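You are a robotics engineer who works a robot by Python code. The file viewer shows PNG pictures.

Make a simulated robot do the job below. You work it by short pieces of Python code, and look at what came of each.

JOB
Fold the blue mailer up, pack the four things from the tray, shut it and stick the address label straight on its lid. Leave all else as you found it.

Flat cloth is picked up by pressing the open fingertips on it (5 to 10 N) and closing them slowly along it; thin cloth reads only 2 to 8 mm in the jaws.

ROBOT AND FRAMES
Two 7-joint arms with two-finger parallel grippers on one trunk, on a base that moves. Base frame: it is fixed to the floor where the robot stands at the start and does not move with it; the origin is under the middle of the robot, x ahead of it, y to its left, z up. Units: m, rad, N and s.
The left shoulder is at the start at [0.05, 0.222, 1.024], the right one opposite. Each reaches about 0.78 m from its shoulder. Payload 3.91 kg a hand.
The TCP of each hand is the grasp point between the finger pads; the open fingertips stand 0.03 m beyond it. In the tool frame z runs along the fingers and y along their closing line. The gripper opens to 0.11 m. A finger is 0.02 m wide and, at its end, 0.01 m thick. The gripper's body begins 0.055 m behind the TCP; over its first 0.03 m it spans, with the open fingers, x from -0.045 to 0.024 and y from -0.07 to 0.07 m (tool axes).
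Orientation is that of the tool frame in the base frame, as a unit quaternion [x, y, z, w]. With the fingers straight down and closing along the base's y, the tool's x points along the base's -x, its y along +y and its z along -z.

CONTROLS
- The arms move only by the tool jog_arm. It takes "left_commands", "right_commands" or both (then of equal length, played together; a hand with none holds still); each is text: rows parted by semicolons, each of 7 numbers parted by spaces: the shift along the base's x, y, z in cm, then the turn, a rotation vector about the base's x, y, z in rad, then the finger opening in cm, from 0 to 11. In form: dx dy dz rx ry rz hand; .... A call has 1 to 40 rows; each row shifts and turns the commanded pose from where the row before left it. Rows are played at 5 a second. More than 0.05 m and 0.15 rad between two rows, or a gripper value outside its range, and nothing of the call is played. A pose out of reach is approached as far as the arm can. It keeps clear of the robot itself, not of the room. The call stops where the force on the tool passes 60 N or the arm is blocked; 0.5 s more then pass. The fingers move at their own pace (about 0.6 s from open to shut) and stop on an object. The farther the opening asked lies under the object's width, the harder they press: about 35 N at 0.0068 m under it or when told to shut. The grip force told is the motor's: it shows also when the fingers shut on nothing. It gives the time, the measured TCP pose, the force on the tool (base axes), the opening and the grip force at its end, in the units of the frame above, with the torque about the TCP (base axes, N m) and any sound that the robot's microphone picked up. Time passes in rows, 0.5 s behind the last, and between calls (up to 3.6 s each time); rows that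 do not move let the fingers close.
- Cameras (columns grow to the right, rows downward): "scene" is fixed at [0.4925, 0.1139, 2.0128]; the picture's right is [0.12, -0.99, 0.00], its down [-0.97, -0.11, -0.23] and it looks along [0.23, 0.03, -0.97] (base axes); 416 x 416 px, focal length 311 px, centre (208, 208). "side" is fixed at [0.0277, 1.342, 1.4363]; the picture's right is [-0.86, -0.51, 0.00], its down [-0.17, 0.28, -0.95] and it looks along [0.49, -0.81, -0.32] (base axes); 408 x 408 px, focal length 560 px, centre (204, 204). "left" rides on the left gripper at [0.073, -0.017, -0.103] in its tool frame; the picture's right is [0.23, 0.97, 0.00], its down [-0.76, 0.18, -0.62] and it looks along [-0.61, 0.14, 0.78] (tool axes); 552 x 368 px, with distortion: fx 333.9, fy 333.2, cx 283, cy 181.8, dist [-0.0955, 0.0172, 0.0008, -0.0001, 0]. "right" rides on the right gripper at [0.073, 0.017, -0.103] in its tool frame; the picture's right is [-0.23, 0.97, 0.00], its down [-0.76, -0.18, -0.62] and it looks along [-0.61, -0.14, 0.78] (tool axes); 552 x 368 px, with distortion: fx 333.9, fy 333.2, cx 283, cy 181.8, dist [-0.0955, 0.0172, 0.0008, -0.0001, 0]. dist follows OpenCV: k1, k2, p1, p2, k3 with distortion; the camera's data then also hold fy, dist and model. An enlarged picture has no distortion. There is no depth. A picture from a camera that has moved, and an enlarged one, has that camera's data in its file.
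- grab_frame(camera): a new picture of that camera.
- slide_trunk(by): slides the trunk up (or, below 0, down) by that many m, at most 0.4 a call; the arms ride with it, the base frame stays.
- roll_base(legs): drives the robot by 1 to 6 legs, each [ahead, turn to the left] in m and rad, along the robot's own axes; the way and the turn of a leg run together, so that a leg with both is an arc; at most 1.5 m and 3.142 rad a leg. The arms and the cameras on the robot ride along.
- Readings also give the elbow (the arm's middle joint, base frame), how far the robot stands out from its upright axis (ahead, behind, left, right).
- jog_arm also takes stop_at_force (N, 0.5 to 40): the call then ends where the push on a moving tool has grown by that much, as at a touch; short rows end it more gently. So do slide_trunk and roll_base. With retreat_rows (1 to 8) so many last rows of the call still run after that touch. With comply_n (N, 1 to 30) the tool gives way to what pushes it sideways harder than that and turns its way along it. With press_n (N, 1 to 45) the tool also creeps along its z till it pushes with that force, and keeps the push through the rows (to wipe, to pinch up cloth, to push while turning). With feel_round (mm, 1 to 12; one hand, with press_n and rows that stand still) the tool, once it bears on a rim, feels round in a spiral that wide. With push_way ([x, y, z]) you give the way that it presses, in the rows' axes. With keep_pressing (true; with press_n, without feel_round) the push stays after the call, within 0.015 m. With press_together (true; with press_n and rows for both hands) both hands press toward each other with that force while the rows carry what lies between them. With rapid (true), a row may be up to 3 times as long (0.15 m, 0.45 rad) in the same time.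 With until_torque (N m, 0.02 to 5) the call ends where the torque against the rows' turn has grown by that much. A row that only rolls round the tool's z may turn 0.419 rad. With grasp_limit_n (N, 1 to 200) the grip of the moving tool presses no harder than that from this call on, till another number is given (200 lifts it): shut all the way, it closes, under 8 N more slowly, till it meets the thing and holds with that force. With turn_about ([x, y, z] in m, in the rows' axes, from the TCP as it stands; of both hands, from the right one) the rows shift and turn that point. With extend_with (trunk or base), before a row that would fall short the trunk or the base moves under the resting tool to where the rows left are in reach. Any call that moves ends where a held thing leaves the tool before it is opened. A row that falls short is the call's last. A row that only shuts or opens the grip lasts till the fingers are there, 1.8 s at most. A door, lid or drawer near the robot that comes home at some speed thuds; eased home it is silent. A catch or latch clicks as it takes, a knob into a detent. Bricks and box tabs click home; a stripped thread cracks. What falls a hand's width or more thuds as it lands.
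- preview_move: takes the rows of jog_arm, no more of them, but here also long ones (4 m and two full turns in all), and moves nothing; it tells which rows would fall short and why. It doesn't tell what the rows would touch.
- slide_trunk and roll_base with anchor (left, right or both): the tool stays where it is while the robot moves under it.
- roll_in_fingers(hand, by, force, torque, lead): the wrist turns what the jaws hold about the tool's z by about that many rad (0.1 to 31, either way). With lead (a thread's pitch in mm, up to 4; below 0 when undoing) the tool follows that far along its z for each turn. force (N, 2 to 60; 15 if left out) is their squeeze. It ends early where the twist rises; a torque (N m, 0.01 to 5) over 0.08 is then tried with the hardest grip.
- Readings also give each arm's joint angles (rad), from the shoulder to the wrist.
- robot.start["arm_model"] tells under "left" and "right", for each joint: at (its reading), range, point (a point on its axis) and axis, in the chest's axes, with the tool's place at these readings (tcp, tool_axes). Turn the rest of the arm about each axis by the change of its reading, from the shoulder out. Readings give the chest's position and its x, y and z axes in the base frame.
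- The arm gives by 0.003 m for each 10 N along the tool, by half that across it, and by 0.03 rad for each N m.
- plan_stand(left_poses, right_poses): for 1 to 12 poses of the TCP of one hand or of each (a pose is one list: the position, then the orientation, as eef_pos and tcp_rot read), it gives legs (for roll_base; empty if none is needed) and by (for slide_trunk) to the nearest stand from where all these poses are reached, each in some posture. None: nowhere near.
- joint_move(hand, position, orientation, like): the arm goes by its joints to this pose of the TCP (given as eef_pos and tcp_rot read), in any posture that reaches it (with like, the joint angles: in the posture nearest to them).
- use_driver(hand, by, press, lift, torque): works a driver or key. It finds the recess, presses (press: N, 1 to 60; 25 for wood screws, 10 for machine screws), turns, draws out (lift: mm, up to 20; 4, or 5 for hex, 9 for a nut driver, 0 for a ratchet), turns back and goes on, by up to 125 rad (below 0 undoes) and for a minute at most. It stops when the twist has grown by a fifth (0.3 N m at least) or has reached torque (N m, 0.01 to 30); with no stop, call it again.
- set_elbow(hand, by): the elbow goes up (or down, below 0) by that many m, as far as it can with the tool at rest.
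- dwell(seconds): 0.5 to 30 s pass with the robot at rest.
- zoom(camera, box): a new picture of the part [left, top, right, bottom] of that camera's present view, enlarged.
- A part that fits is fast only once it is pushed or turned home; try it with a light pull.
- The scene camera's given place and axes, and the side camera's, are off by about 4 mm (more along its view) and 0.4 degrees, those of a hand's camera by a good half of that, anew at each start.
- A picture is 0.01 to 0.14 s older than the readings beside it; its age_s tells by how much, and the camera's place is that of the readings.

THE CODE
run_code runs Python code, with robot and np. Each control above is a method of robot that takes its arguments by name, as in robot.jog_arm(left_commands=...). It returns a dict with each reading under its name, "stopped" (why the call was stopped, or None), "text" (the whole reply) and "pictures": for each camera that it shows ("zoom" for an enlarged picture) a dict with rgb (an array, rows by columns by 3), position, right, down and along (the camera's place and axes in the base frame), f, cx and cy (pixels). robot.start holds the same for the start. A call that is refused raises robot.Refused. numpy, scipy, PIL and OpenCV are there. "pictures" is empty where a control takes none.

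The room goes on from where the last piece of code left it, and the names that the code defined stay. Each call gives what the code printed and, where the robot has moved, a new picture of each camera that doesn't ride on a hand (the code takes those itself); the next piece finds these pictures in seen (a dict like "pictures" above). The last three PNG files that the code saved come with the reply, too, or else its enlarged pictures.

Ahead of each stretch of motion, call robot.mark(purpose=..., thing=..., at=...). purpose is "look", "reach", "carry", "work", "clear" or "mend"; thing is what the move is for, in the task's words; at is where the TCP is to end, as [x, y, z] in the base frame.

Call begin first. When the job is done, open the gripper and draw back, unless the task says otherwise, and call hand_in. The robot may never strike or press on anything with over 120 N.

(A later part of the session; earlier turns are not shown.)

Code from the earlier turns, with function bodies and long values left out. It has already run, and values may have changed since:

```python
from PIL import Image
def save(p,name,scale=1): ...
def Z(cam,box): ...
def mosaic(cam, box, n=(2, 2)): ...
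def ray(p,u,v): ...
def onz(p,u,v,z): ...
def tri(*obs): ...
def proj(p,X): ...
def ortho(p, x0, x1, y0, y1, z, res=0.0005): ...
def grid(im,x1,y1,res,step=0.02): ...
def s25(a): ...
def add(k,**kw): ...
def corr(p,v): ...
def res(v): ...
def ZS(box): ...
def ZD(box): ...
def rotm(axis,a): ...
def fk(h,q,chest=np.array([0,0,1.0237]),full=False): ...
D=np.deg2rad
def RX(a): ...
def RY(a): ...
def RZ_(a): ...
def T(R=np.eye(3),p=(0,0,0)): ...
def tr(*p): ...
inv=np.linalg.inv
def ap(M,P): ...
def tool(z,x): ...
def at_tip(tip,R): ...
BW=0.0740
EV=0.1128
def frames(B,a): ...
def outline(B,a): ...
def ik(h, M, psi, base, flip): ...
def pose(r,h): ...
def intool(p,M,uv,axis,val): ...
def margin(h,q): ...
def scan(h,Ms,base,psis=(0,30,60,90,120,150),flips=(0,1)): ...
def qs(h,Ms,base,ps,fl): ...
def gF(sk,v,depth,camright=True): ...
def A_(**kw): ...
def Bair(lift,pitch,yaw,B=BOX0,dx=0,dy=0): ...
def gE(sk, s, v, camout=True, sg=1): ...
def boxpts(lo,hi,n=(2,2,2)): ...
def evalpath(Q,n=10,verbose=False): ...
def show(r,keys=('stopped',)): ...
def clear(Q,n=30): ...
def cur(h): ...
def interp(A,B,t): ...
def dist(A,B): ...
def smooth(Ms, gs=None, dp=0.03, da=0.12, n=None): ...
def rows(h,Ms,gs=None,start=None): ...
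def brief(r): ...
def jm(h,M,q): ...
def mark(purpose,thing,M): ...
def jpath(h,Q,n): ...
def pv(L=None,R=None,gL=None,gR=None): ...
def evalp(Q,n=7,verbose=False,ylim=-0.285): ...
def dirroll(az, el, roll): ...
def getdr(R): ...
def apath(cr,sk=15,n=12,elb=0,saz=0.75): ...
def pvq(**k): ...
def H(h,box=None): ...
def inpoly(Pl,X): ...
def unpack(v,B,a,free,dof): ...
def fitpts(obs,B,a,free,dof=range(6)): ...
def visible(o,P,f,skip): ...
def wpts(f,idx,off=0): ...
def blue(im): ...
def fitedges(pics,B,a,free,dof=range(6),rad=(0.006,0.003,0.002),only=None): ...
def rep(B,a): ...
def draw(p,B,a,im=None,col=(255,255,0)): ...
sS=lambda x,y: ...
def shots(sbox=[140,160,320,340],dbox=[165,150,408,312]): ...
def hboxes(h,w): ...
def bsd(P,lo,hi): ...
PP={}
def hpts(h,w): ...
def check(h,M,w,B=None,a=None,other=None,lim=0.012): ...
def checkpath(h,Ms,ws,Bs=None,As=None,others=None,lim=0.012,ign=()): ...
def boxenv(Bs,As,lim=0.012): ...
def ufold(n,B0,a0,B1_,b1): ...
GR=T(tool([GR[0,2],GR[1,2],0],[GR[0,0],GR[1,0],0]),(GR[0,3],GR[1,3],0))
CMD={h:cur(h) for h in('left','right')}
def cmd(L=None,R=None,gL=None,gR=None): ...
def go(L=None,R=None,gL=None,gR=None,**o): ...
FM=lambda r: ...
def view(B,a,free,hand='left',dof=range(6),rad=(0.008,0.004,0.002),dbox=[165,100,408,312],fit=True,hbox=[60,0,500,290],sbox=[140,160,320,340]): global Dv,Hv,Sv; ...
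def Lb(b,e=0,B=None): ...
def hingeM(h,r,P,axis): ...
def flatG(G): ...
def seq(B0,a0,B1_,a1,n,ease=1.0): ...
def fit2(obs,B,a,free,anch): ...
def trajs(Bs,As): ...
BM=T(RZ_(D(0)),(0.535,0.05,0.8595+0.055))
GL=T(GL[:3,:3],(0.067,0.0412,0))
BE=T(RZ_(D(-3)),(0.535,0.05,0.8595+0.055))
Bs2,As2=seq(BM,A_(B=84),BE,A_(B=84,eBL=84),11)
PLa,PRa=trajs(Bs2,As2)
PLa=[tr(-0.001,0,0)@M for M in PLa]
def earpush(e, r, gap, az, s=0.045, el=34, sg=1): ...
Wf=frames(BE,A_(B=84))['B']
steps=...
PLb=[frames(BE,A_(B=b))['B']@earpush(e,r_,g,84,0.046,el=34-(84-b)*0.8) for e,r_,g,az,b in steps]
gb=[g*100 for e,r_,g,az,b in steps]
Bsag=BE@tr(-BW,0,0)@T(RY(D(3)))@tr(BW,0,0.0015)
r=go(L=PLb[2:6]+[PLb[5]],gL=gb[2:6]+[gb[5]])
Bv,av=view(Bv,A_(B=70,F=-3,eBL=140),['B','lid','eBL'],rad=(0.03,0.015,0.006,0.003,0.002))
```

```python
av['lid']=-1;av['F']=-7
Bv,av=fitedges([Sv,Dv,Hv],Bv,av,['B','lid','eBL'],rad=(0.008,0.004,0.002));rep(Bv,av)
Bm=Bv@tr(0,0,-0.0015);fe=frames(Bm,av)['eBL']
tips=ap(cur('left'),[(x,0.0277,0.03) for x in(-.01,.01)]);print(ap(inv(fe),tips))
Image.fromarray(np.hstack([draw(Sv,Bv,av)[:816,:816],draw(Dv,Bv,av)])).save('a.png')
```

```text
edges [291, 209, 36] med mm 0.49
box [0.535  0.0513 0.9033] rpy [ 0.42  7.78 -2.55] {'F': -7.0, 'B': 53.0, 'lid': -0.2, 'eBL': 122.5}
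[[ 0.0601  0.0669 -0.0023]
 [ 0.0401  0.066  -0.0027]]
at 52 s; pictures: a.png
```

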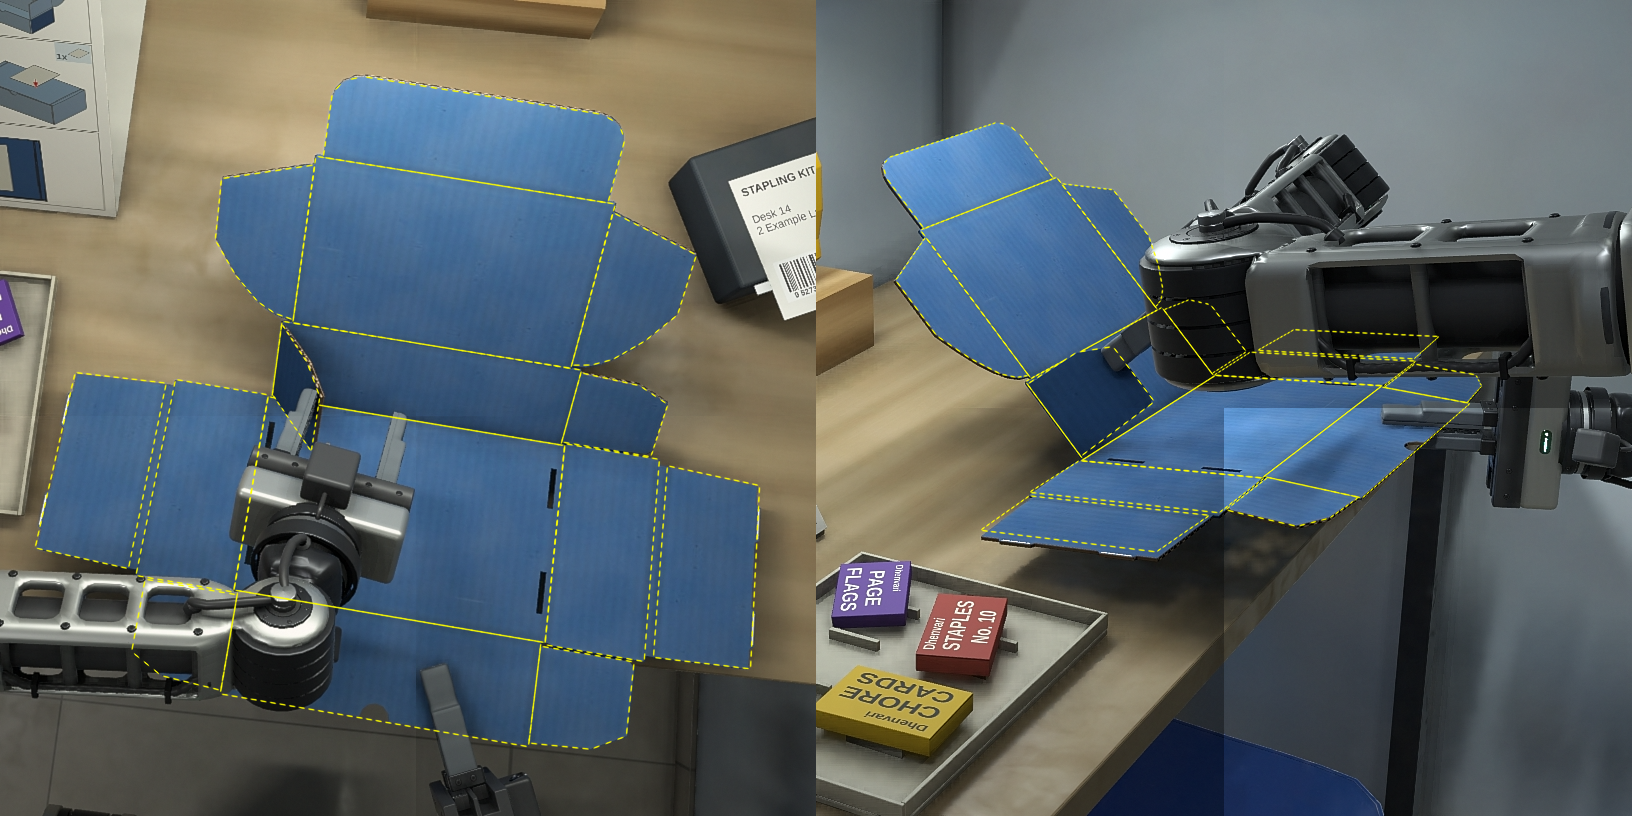

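```python
c0=tips.mean(0);M0=CMD['left']
def cpt(e,b,r_,pitch):
    B=BE@tr(-BW,0,0)@T(RY(D(pitch)))@tr(BW,0,0);return ap(frames(B,A_(B=b,eBL=e))['eBL'],(0.048,r_,-0.002))
p0=cpt(122.5,53,0.0665,7.8)
PL=[tr(*(cpt(e,b,r_,7.8)-p0))@M0 for e,b,r_ in((129,52,0.064),(136,51,0.062),(142,51,0.061),(142,51,0.061))]
for M in PL:print(M[:3,3])
assert pv(L=PL)
r=go(L=PL)
Bv,av=view(Bv,A_(B=51,F=-7,eBL=140),['B','lid','eBL'],rad=(0.012,0.006,0.003,0.002))
```

```text
[0.5864 0.0979 0.9846]
[0.5919 0.0932 0.9798]
[0.5953 0.0894 0.9759]
[0.5953 0.0894 0.9759]
preview: every row is in reach
t 53.4 stopped None chest [0.0613, 0.1917, 1.1794]
  left [0.595, 0.0904, 0.9762] F [-1.2, -0.2, 0.0] M [-0.01, -0.02, 0.0] w 0.0554 gf 0.2 q [1.353, 0.012, -1.559, 1.447, 0.56, -1.328, 1.408] el [0.4003, 0.3957, 1.1168]
  right [0.402, 0.011, 0.9145] F [0.6, -1.1, -1.1] M [-0.07, 0.24, -0.12] w 0.0024 gf 35.3 q [-0.696, 0.206, 0.012, 2.246, 1.833, -0.267, -0.093] el [-0.0593, -0.0918, 0.9439]
  >> left joints allow a turn about the tool's z of: [4.712, -2.269]
   err left [-0.3  1.   0.3] mm 0.008 rad
edges [303, 207, 46] med mm 0.5
box [0.5346 0.0511 0.9013] rpy [ 0.37  8.46 -2.65] {'F': -7.0, 'B': 47.8, 'lid': -0.4, 'eBL': 140.5}
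at 53 s; pictures: scene, side, a.png, b.png
```

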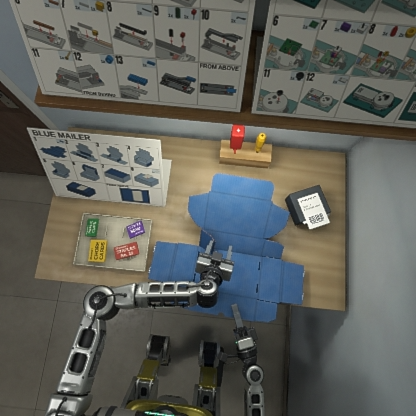

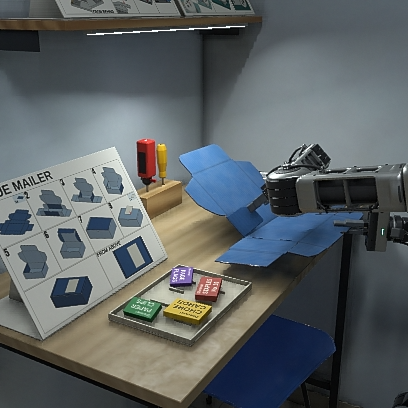

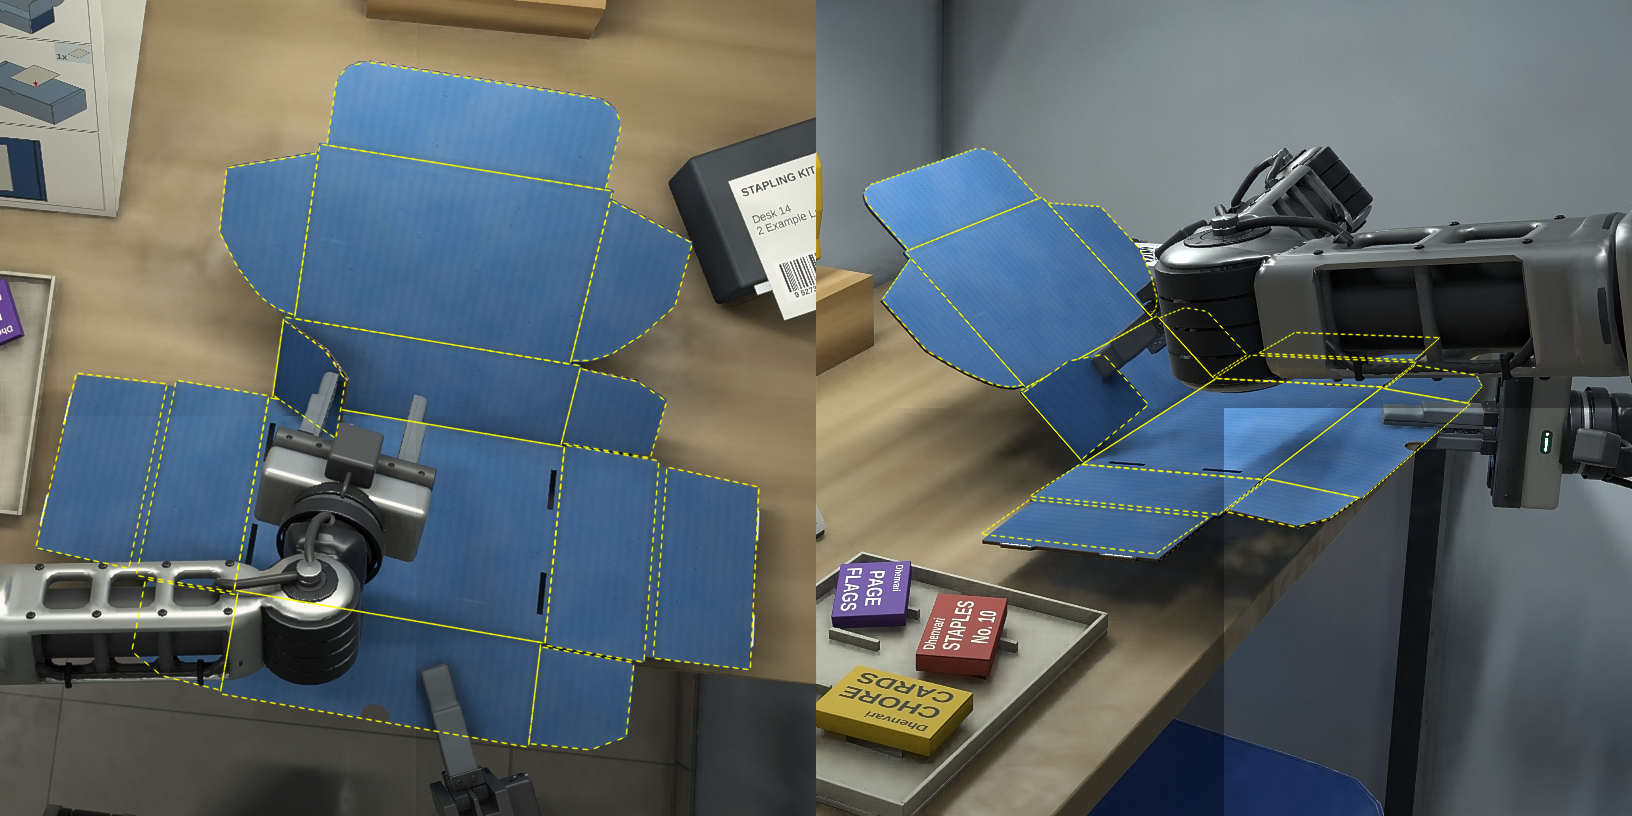

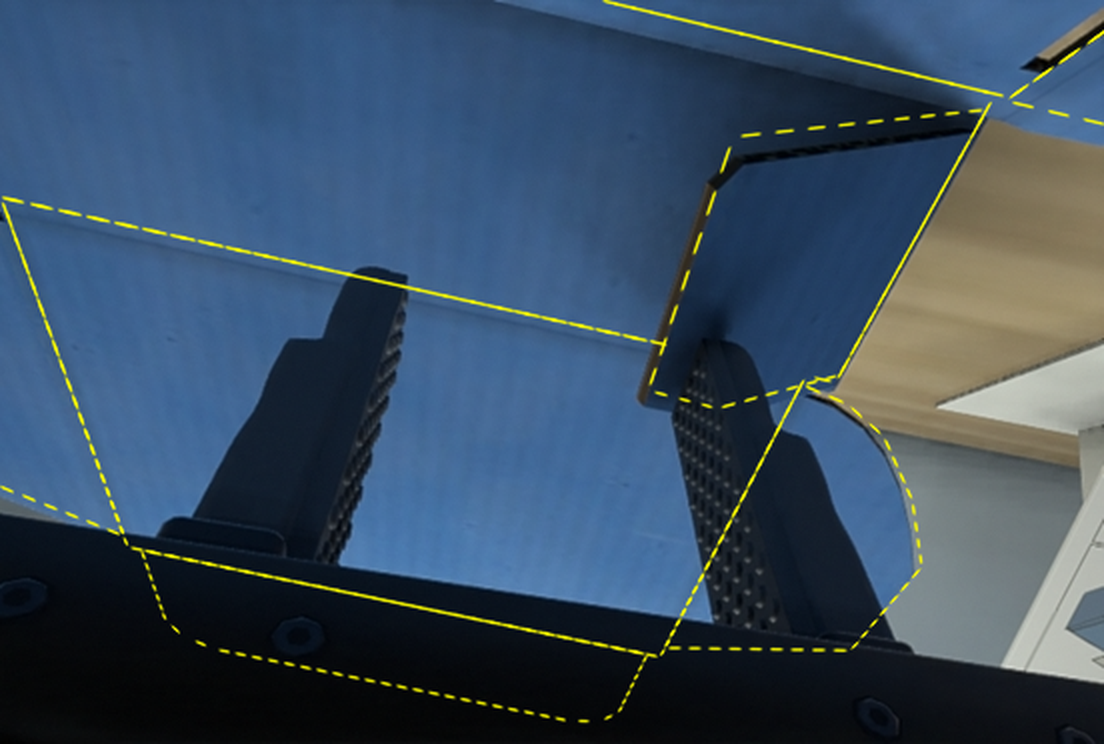

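```python
def lean(phi,h='left',pitch=0,yaw=0):
    # fingers down, leaning outboard by phi, closing line in the v-w plane, camera toward the robot; pitch>0 points the fingers ahead
    sg=1 if h=='left' else -1
    return RZ_(D(yaw))@RY(D(-pitch))@RX(D(-sg*phi))@np.diag([-1.,1,-1])
M0=CMD['left']
W=[M0,tr(-0.022,0.016,0.012)@M0,tr(-0.044,0.042,0.016)@M0,tr(-0.085,0.062,0.05)@M0,T(lean(28,pitch=10),(0.45,0.275,1.04))]
PL,gl=smooth(W,[5.6,5.6,5.6,5.6,0.4])
checkpath('left',PL[3:],gl[3:],Bsag,A_(B=72,eBL=75,F=-3),('right',CMD['right'],0.003))
assert pv(L=PL,gL=gl)
mark('clear','blue mailer back left ear',PL[-1])
r=go(L=PL,gL=gl)
Bv,av=view(Bsag,A_(B=75,F=-4,eBL=75),['B','lid','eBL'],rad=(0.04,0.02,0.01,0.005,0.002))
```

```text
clearance left (mm,row): {}
preview: every row is in reach
t 56.1 stopped None chest [0.0611, 0.1909, 1.1789]
  left [0.4504, 0.2758, 1.0403] F [-0.1, -0.4, -0.1] M [-0.01, 0.0, 0.0] w 0.0048 gf 0.1 q [1.239, 0.824, -1.087, 2.143, 1.511, -1.363, 1.203] el [0.3164, 0.618, 1.1156]
  right [0.4022, 0.0111, 0.9151] F [0.0, 0.1, -1.3] M [-0.06, 0.13, -0.01] w 0.0024 gf 35.2 q [-0.695, 0.204, 0.017, 2.248, 1.838, -0.274, -0.098] el [-0.0607, -0.0897, 0.9404]
  >> left joints allow a turn about the tool's z of: [4.189, -1.745]
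   err left [0.4 0.8 0.3] mm 0.012 rad
edges [256, 94, 89] med mm 0.59
box [0.5349 0.052  0.9068] rpy [-1.04  8.21 -2.58] {'F': -4.0, 'B': 50.3, 'lid': 55.4, 'eBL': 73.4}
at 56 s; pictures: scene, side, a.png, b.png
```

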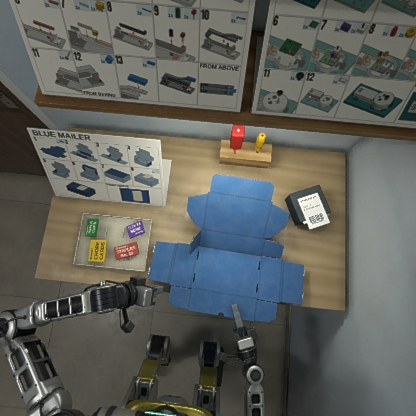

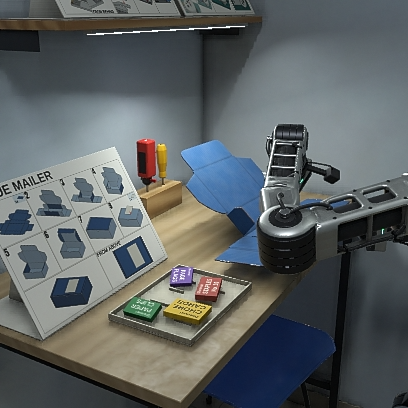

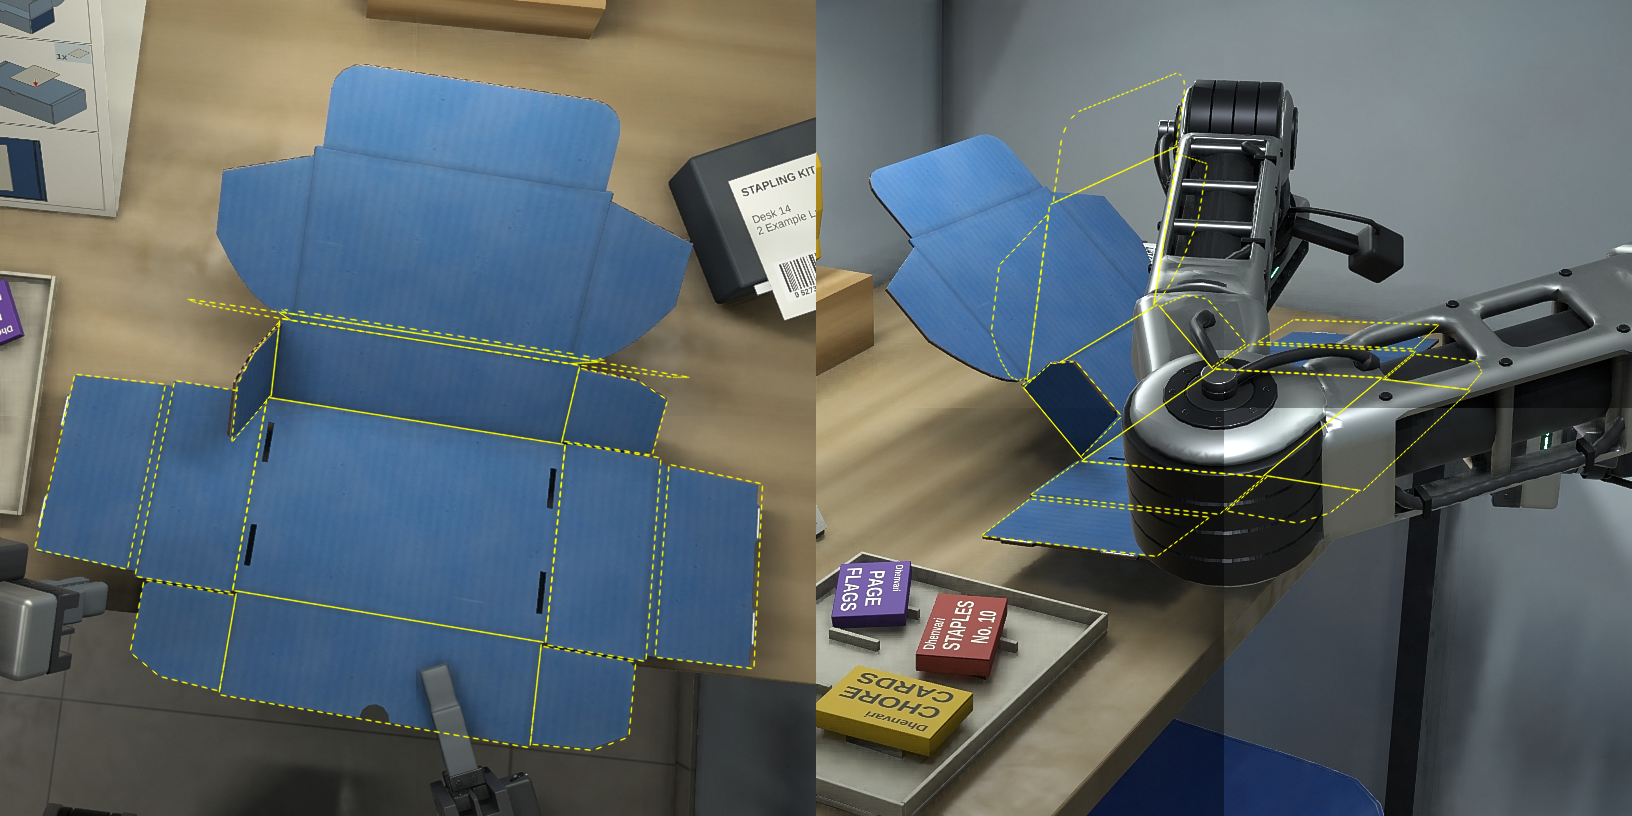

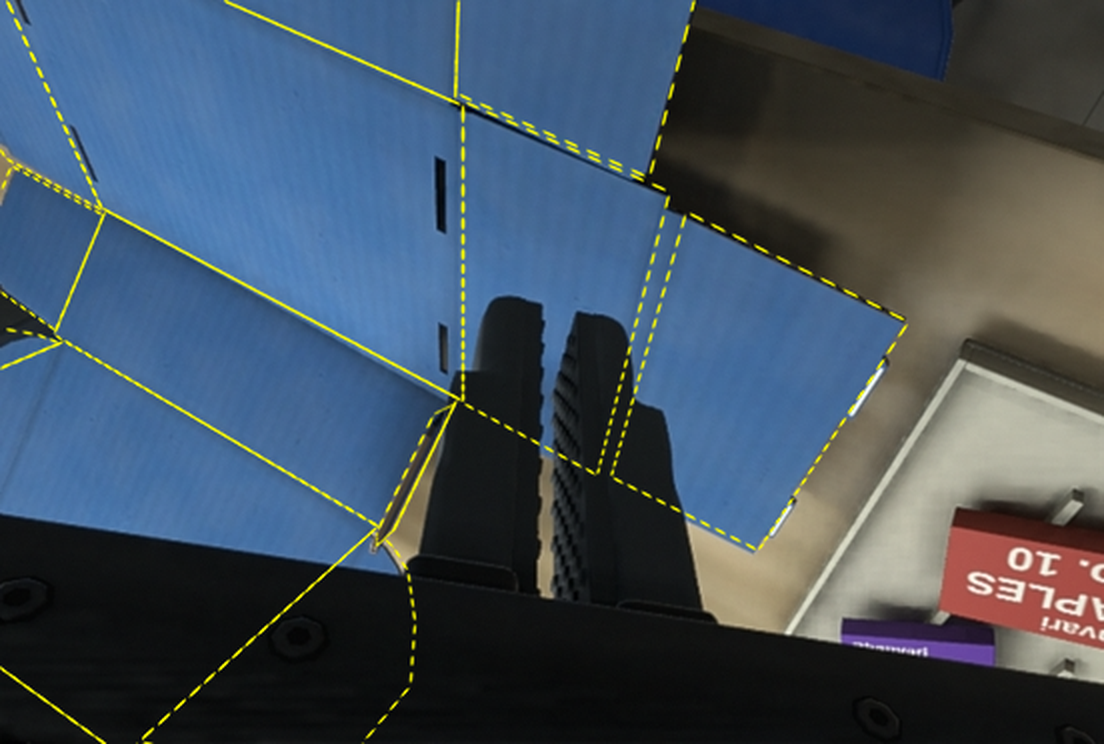

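```python
av['lid']=-1;av['F']=-7
Bv,av=fitedges([Sv,Dv,Hv],BE@tr(-BW,0,0)@T(RY(D(7.5)))@tr(BW,0,0.0015),av,['B','lid','eBL','oL','F'],rad=(0.008,0.004,0.002));rep(Bv,av)
print(inv(frames(Bv@tr(0,0,-.0015),av)['F'])@cur('right'))
ZT=0.8595
def Bfc(x,y,h,yaw):
    # front crease centre at (x,y), h above the table, far edge resting on it
    return T(RZ_(D(yaw)),(x,y,ZT+h))@T(RY(np.arcsin(h/(2*BW))))@tr(BW,0,0)
def FW(x,y,h,yaw,ang):return T(RZ_(D(yaw)),(x,y,ZT+h))@T(RY(D(ang)))
Fc0=CMD['right']@inv(GR);print(Fc0[:3,3])
for x,y,h,yaw in((0.468,0.05,0.034,0),(0.468,0.05,0.045,0),(0.468,0.04,0.034,4)):
    pit=np.degrees(np.arcsin(h/(2*BW)))
    n=19;PR=[];Bs=[];As=[]
    for t in np.linspace(0,1,n+1)[1:]:
        s=min(1,t*3);ang=(139+pit)*t
        p=Fc0[:3,3]+(np.array([x,y,ZT+h])-Fc0[:3,3])*s;yw=-3+(yaw+3)*s
        PR.append(FW(p[0],p[1],p[2]-ZT,yw,ang)@GR)
    print(x,y,h,yaw,'pitch',pit,'world',139+pit,pvq(R=PR))
```

```text
edges [290, 177, 84] med mm 0.41
box [0.5347 0.052  0.9048] rpy [ 0.41  7.47 -2.41] {'F': -7.5, 'B': 48.9, 'lid': 0.1, 'eBL': 71.8, 'oL': -1.9}
[[-0.4183 -0.0001  0.9083 -0.0571]
 [ 0.9083  0.0008  0.4183 -0.0465]
 [-0.0008  1.     -0.0002  0.0025]
 [ 0.      0.      0.      1.    ]]
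[0.4611 0.0539 0.9145]
0.468 0.05 0.034 0 pitch 13.281160334373682 world 152.28116033437368 right hand would fall short: row 19 (row 19: joint 6 at its end (1 is at the shoulder)
0.468 0.05 0.045 0 pitch 17.701262591086962 world 156.70126259108696 right hand would fall short: row 19 (row 19: joint 5, 6 at its end (1 is at the shoulder)
0.468 0.04 0.034 4 pitch 13.281160334373682 world 152.28116033437368 right hand would fall short: row 19 (row 19: joint 6 at its end (1 is at the shoulder)
at 56 s; pictures: scene, side
```

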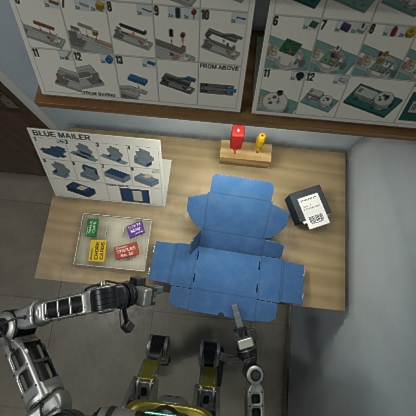

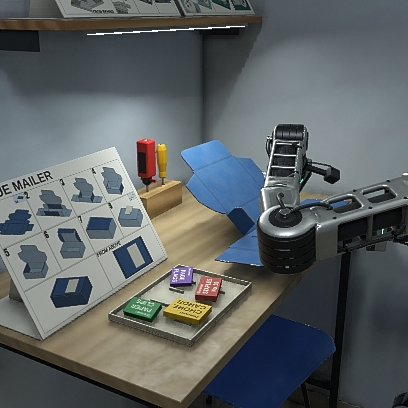

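```python
GR=T(tool([0.908,0.4183,0],[-0.4183,0.908,0]),(-0.0566,-0.0462,0));Fc0=CMD['right']@inv(GR);yaw0=np.degrees(np.arctan2(Fc0[1,0],Fc0[0,0]));print(Fc0[:3,3],yaw0)
FX,FY,FYAW=0.468,0.05,0.0
n=19;PR=[];Bs=[];As=[]
for t in np.linspace(0,1,n+1)[1:]:
    ang=138*t;s=min(1,ang/50);s=s*s*(3-2*s)
    p=Fc0[:3,3]+(np.array([FX,FY,ZT+0.002])-Fc0[:3,3])*s;yw=yaw0+(FYAW-yaw0)*s
    PR.append(FW(p[0],p[1],p[2]-ZT,yw,ang)@GR);h=p[2]-ZT;pit=min(np.degrees(np.arcsin(h/(2*BW))),ang+7.5)
    Bs.append(T(RZ_(D(yw)),p)@T(RY(D(pit)))@tr(BW,0,0));As.append(A_(F=ang-pit,B=49,eBL=72))
checkpath('right',PR,0.3,Bs,As,('left',CMD['left'],0.004),ign=('f+:F','f-:F'));checkpath('left',[CMD['left']]*n,0.4,Bs,As,lim=0.03);boxenv(Bs,As,0.02)
assert pv(R=PR)
mark('work','blue mailer front wall',PR[-1])
r=go(R=PR[:13])
print('M',hingeM('right',r,np.array([FX,FY,ZT]),np.array([0,1,0])))
if r['stopped'] is None and FM(r)<10 and r['right_elbow'][1]>-0.31:
    r=go(R=PR[13:]+[PR[-1]]*4);print('M',hingeM('right',r,np.array([FX,FY,ZT]),np.array([0,1,0])))
BT=T(RZ_(D(FYAW)),(FX+BW,FY,ZT))
Bv,av=view(BT@tr(0,0,0.0015),A_(F=138,B=50,eBL=72),['B','F','eBL'])
```

```text
[0.461  0.0549 0.9145] -2.276891139496102
 clearance right (mm,row): {'f+:bot': (8, 19)}
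 clearance left (mm,row): {}
 box vs room {}
preview: every row is in reach
t 59.5 stopped None chest [0.0614, 0.191, 1.1799]
  left [0.4506, 0.2755, 1.0401] F [0.6, 0.5, -0.7] M [0.04, -0.01, 0.01] w 0.0048 gf 0.1 q [1.237, 0.822, -1.091, 2.143, 1.506, -1.365, 1.204] el [0.3178, 0.6174, 1.1203]
  right [0.4722, 0.0041, 0.919] F [1.5, 0.1, 1.4] M [-0.01, -0.24, -0.01] w 0.0024 gf 35.1 q [0.461, 0.452, -0.222, 1.843, 1.079, -2.009, 2.197] el [0.2492, -0.1562, 0.9488]
  >> right joints allow a turn about the tool's z of: [0.698, -5.236]
   err right [-0.2  0.3  1.1] mm 0.008 rad
M -0.157
t 61.6 stopped None chest [0.0614, 0.1923, 1.1793]
  left [0.4503, 0.2756, 1.0402] F [0.6, 0.1, 0.4] M [0.01, -0.01, -0.02] w 0.0048 gf 0.0 q [1.236, 0.822, -1.091, 2.143, 1.504, -1.363, 1.204] el [0.3165, 0.6202, 1.1168]
  right [0.5101, 0.0017, 0.9023] F [0.4, 1.2, 2.5] M [-0.04, -0.26, 0.05] w 0.0024 gf 35.4 q [1.107, 0.459, -1.141, 0.827, 1.848, -2.014, 2.194] el [0.3602, -0.1436, 1.0648]
  >> left_mean force: [0.29, -0.12, -0.1]
  >> right_mean force: [0.59, 0.86, 2.24]
  >> right joints allow a turn about the tool's z of: [0.873, -5.061]
   err right [ 0.  -2.1  2.9] mm 0.014 rad
M -0.348
edges [315, 184, 70] med mm 0.43
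box [0.5422 0.0505 0.8625] rpy [-0.05  1.13 -0.06] {'F': 134.2, 'B': 55.8, 'eBL': 71.4}
at 62 s; pictures: scene, side, a.png, b.png
```

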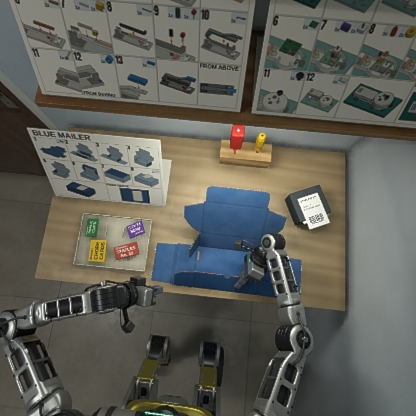

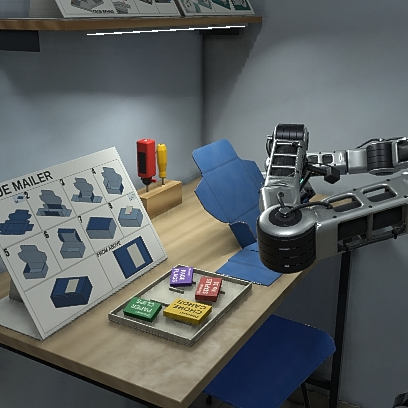

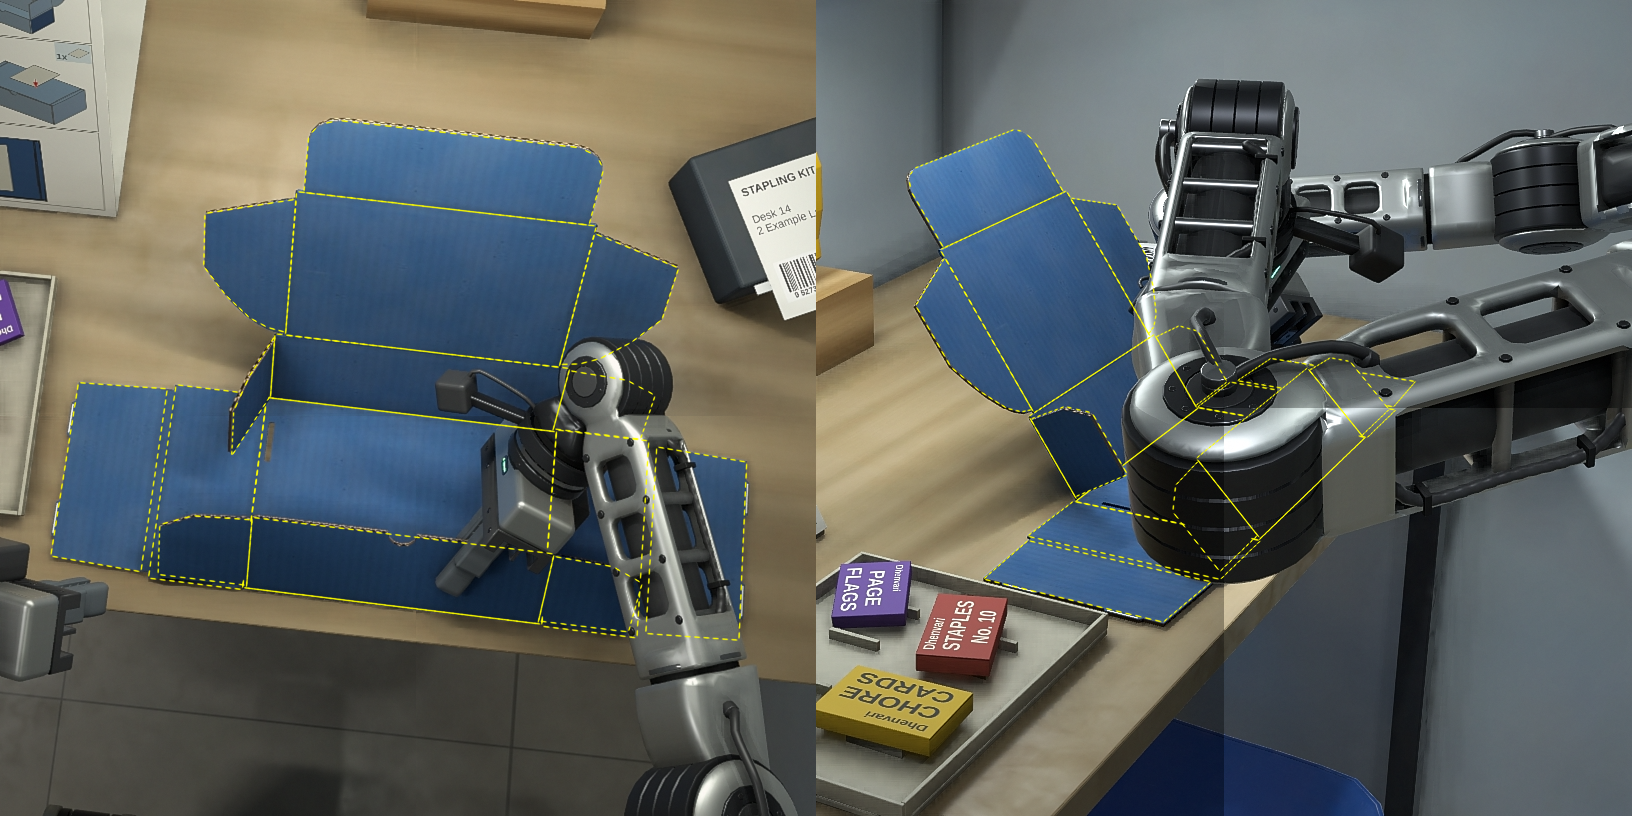

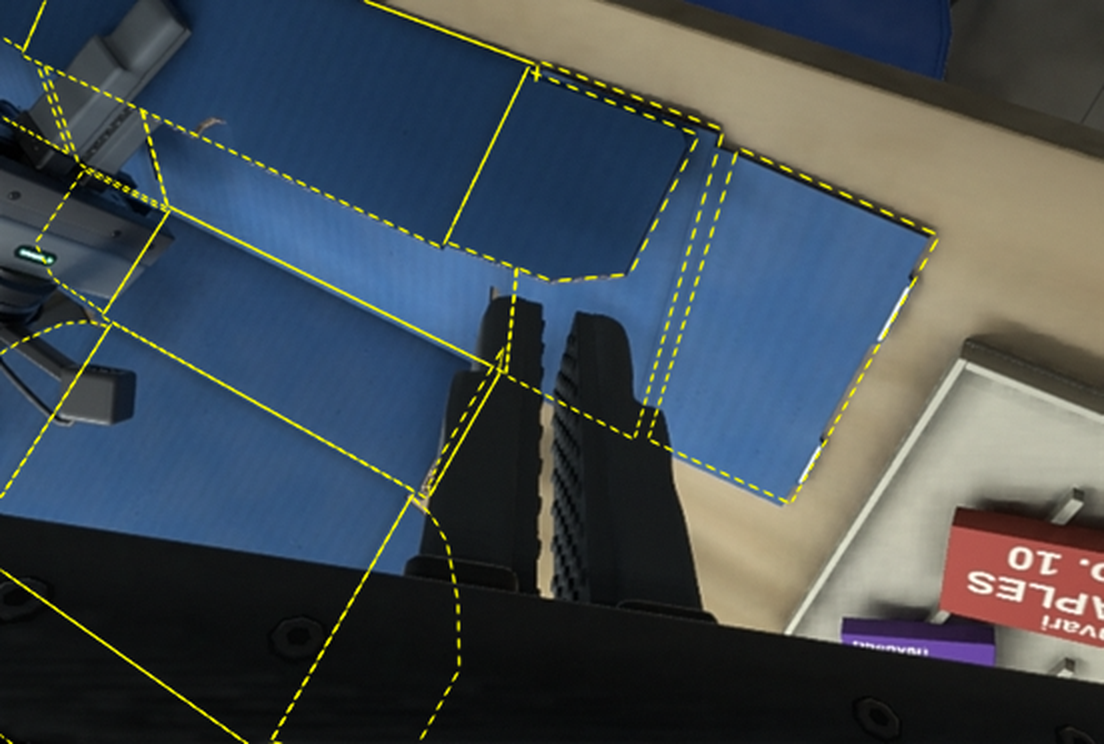

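```python
def pdist(h,M,w,B,a,k,parts=('f+','f-')):
    P=ap(inv(M)@frames(B,a)[k],PP[k]);return min(bsd(P,lo,hi).min() for n,lo,hi in hboxes(h,w) if n in parts)-0.0015
def touch(h,R,w,B,a,k,xy,side=-1,gap=0.0,parts=('f+','f-'),off=np.zeros(3)):
    # slide the hand along the panel's normal till the fingers just touch it; xy: fingertip point in the panel, side -1: outer face
    f=frames(B,a)[k];lo,hi=-0.005,0.06
    def M_(d):return at_tip(ap(f,(xy[0],xy[1],side*d))-R@off,R)
    for d in np.arange(0.06,-0.02,-0.002):
        if pdist(h,M_(d),w,B,a,k,parts)<gap:break
    lo,hi=d,d+0.002
    for _ in range(4):
        m=(lo+hi)/2
        if pdist(h,M_(m),w,B,a,k,parts)<gap:lo=m
        else:hi=m
    return M_(hi)
BT=T(RZ_(D(0)),(FX+BW,FY,ZT+0.001))
def Rf(ang,B=None):return frames(BT if B is None else B,A_(F=ang))['F']@GR
Rl=lean(24)
es=[0,15,30,45,60,75,90,105,120,135,148,160,170]
AE=[A_(F=88,B=56,eBL=72,eFL=e) for e in es]
PE=[touch('left',Rl,0.004,BT,a,'eFL',(-0.032,0.043)) for a in AE]
for e,M in zip(es,PE):print(e,M[:3,3])
checkpath('left',PE,0.4,BT,AE,('right',Rf(88),0.003),ign=('f+:eFL','f-:eFL'))
Mab=T(lean(26,pitch=4),PE[0][:3,3]+(-0.016,0.012,0.062))
PR=[Rf(f) for f in np.linspace(138,88,9)[1:]];PL=smooth([CMD['left'],Mab],n=8)
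checkpath('left',PL,0.4,BT,[A_(F=f,B=56,eBL=72) for f in np.linspace(138,88,9)[1:]],lim=0.02)
PL2=smooth([Mab,tr(-0.012,0.002,0.008)@PE[0],PE[0]],n=4);checkpath('left',PL2,0.4,BT,AE[0])
assert pv(L=PL+PL2+PE,R=PR+[PR[-1]]*17)
mark('work','blue mailer front wall',PR[-1])
r=go(L=PL+[PL[-1]],R=PR+[PR[-1]]);print('M',hingeM('right',r,np.array([FX,FY,ZT]),np.array([0,1,0])))
Bv,av=view(BT@tr(0,0,0.0015),A_(F=88,B=56,eBL=72),['B','F','eBL','eFL'])
print(inv(frames(Bv@tr(0,0,-.0015),av)['F'])@cur('right'))
```

```text
0 [0.454  0.218  0.9194]
15 [0.4645 0.2202 0.9198]
30 [0.4752 0.2199 0.9202]
45 [0.4869 0.2157 0.9206]
60 [0.4966 0.2095 0.9209]
75 [0.5047 0.1999 0.9212]
90 [0.5099 0.187  0.9214]
105 [0.5118 0.1764 0.9215]
120 [0.5117 0.1666 0.9215]
135 [0.5075 0.1548 0.9213]
148 [0.5021 0.1463 0.9211]
160 [0.4946 0.1393 0.9209]
170 [0.4869 0.1349 0.9206]
 clearance left (mm,row): {'f+:F': (8, 13), 'f-:F': (9, 13)}
 clearance left (mm,row): {}
 clearance left (mm,row): {'f+:eFL': (0, 4), 'f-:eFL': (0, 4)}
preview: every row is in reach
t 63.7 stopped None chest [0.0604, 0.1929, 1.1794]
  left [0.438, 0.2317, 0.9813] F [-0.2, 0.3, -0.2] M [0.02, -0.02, 0.02] w 0.0048 gf 0.0 q [1.162, 0.665, -1.208, 2.075, 1.388, -1.347, 1.299] el [0.3374, 0.5827, 1.088]
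  right [0.4649, 0.003, 0.92] F [-0.9, 0.1, 2.2] M [0.04, -0.02, 0.05] w 0.0024 gf 34.7 q [0.958, 1.04, -1.121, 1.953, 1.529, -1.258, 2.372] el [0.2562, -0.2778, 1.0921]
  >> left joints allow a turn about the tool's z of: [4.189, -1.745]
  >> right joints allow a turn about the tool's z of: [0.524, -5.236]
   err left [-0.   1.7 -0.1] mm 0.011 rad
   err right [-1.1 -0.8  2.9] mm 0.011 rad
M -0.068
edges [290, 171, 138] med mm 0.47
box [0.5416 0.0505 0.8636] rpy [-0.03  2.14 -0.27] {'F': 87.3, 'B': 59.3, 'eFL': -1.7, 'eBL': 71.1}
[[-0.411  -0.0255  0.9113 -0.0552]
 [ 0.9116 -0.0013  0.4111 -0.0479]
 [-0.0093  0.9997  0.0237 -0.0019]
 [ 0.      0.      0.      1.    ]]
at 64 s; pictures: scene, side, a.png, b.png
```

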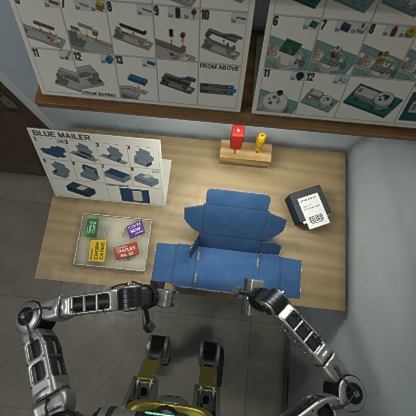

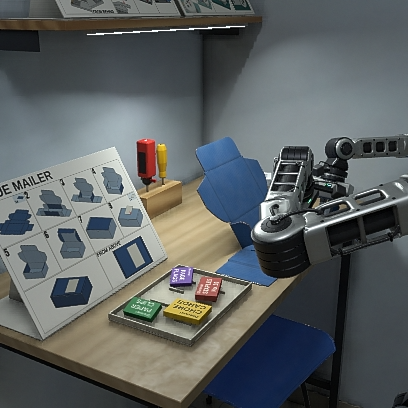

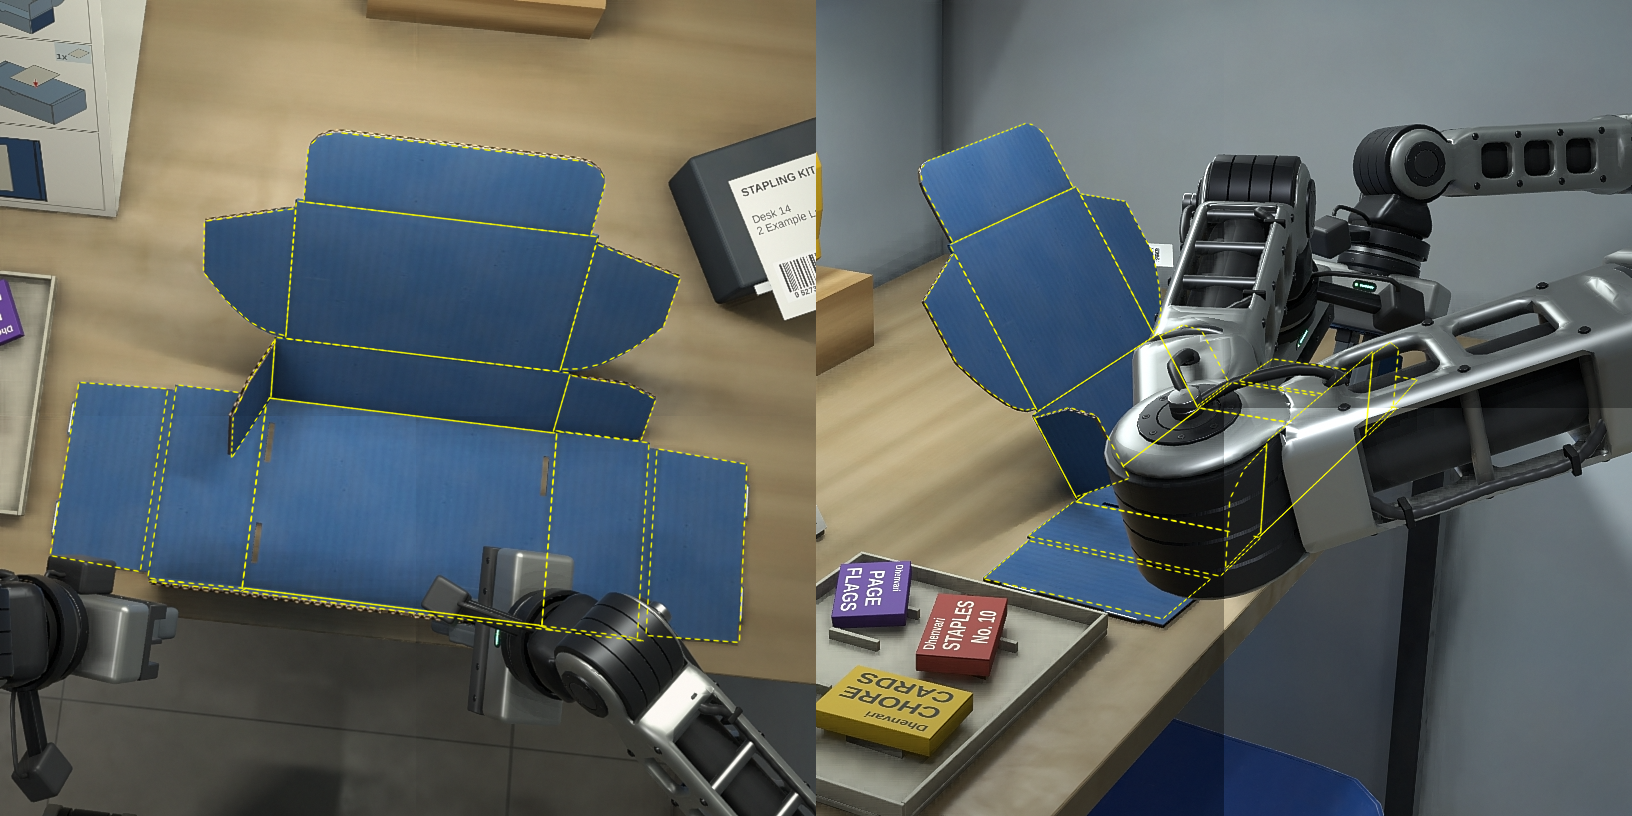

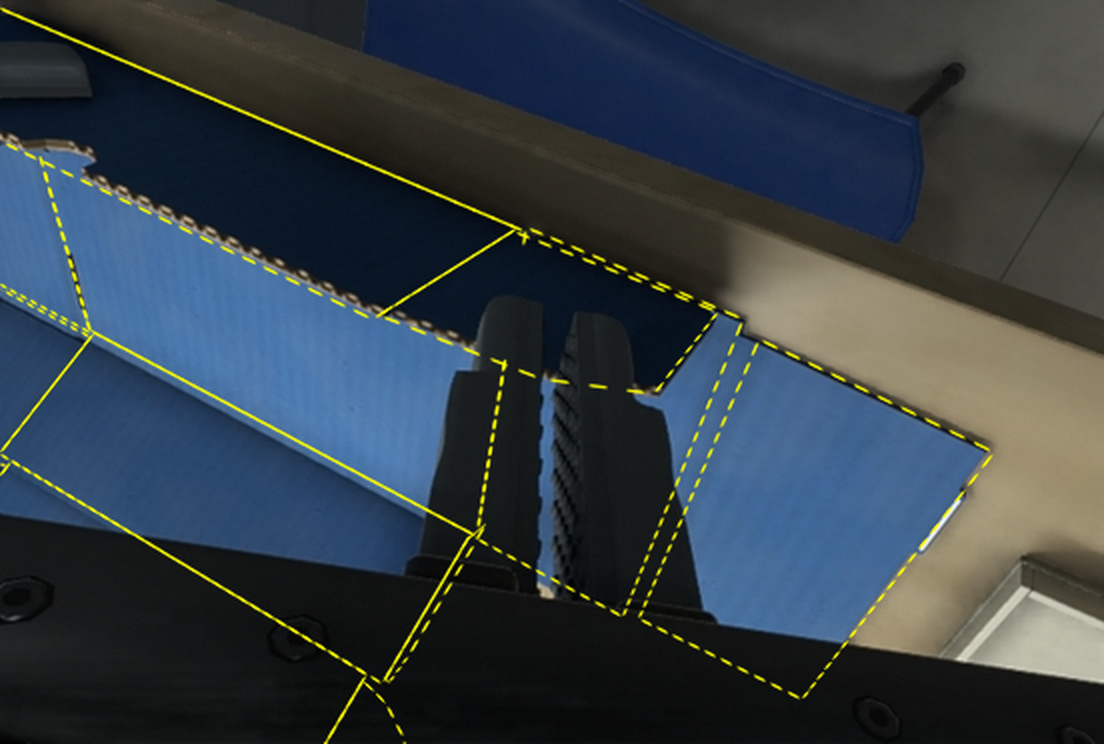

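```python
mark('work','blue mailer front left ear',PE[-1])
r=go(L=PL2[:-1]+PE[:11])
if r['stopped'] is None and np.linalg.norm(r['left_ft_force'])<4:
    r=go(L=PE[11:]+[PE[-1]]*3)
Bv,av=view(BT@tr(0,0,0.0015),A_(F=88,B=57,eBL=72,eFL=168),['B','eBL','eFL'],hbox=[100,0,460,260])
```

```text
t 67.0 stopped None chest [0.0616, 0.1914, 1.1777]
  left [0.5033, 0.147, 0.9234] F [0.5, 1.0, -0.9] M [0.05, -0.01, 0.0] w 0.0047 gf 0.1 q [1.161, 0.3, -1.307, 1.564, 1.339, -1.306, 1.169] el [0.3786, 0.4809, 1.0674]
  right [0.4643, 0.001, 0.9184] F [0.9, -1.3, 3.2] M [0.0, -0.12, -0.12] w 0.0024 gf 34.7 q [0.958, 1.042, -1.119, 1.955, 1.529, -1.258, 2.37] el [0.2541, -0.2811, 1.0905]
  >> left joints allow a turn about the tool's z of: [4.189, -2.443]
   err left [1.2 0.7 2.3] mm 0.007 rad
t 68.1 stopped None chest [0.0616, 0.1914, 1.1777]
  left [0.4881, 0.136, 0.9217] F [0.9, 0.8, -0.3] M [0.02, -0.02, 0.0] w 0.0048 gf 0.0 q [1.152, 0.286, -1.318, 1.607, 1.311, -1.304, 1.229] el [0.3839, 0.4787, 1.0651]
  right [0.4642, 0.0011, 0.9184] F [-0.1, -0.9, 3.3] M [0.01, -0.08, -0.12] w 0.0024 gf 35.4 q [0.958, 1.042, -1.119, 1.955, 1.529, -1.258, 2.368] el [0.2541, -0.2811, 1.0905]
  >> left_mean force: [0.39, 0.72, -0.1]
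  >> right_mean force: [-0.44, -1.48, 3.15]
  >> left joints allow a turn about the tool's z of: [4.189, -2.443]
   err left [1.2 1.1 1.1] mm 0.007 rad
edges [224, 213, 83] med mm 0.5
box [0.5421 0.0492 0.8608] rpy [ 0.05 -0.05 -0.36] {'F': 88.0, 'B': 57.9, 'eFL': 170.1, 'eBL': 70.9}
at 68 s; pictures: scene, side, a.png, b.png
```

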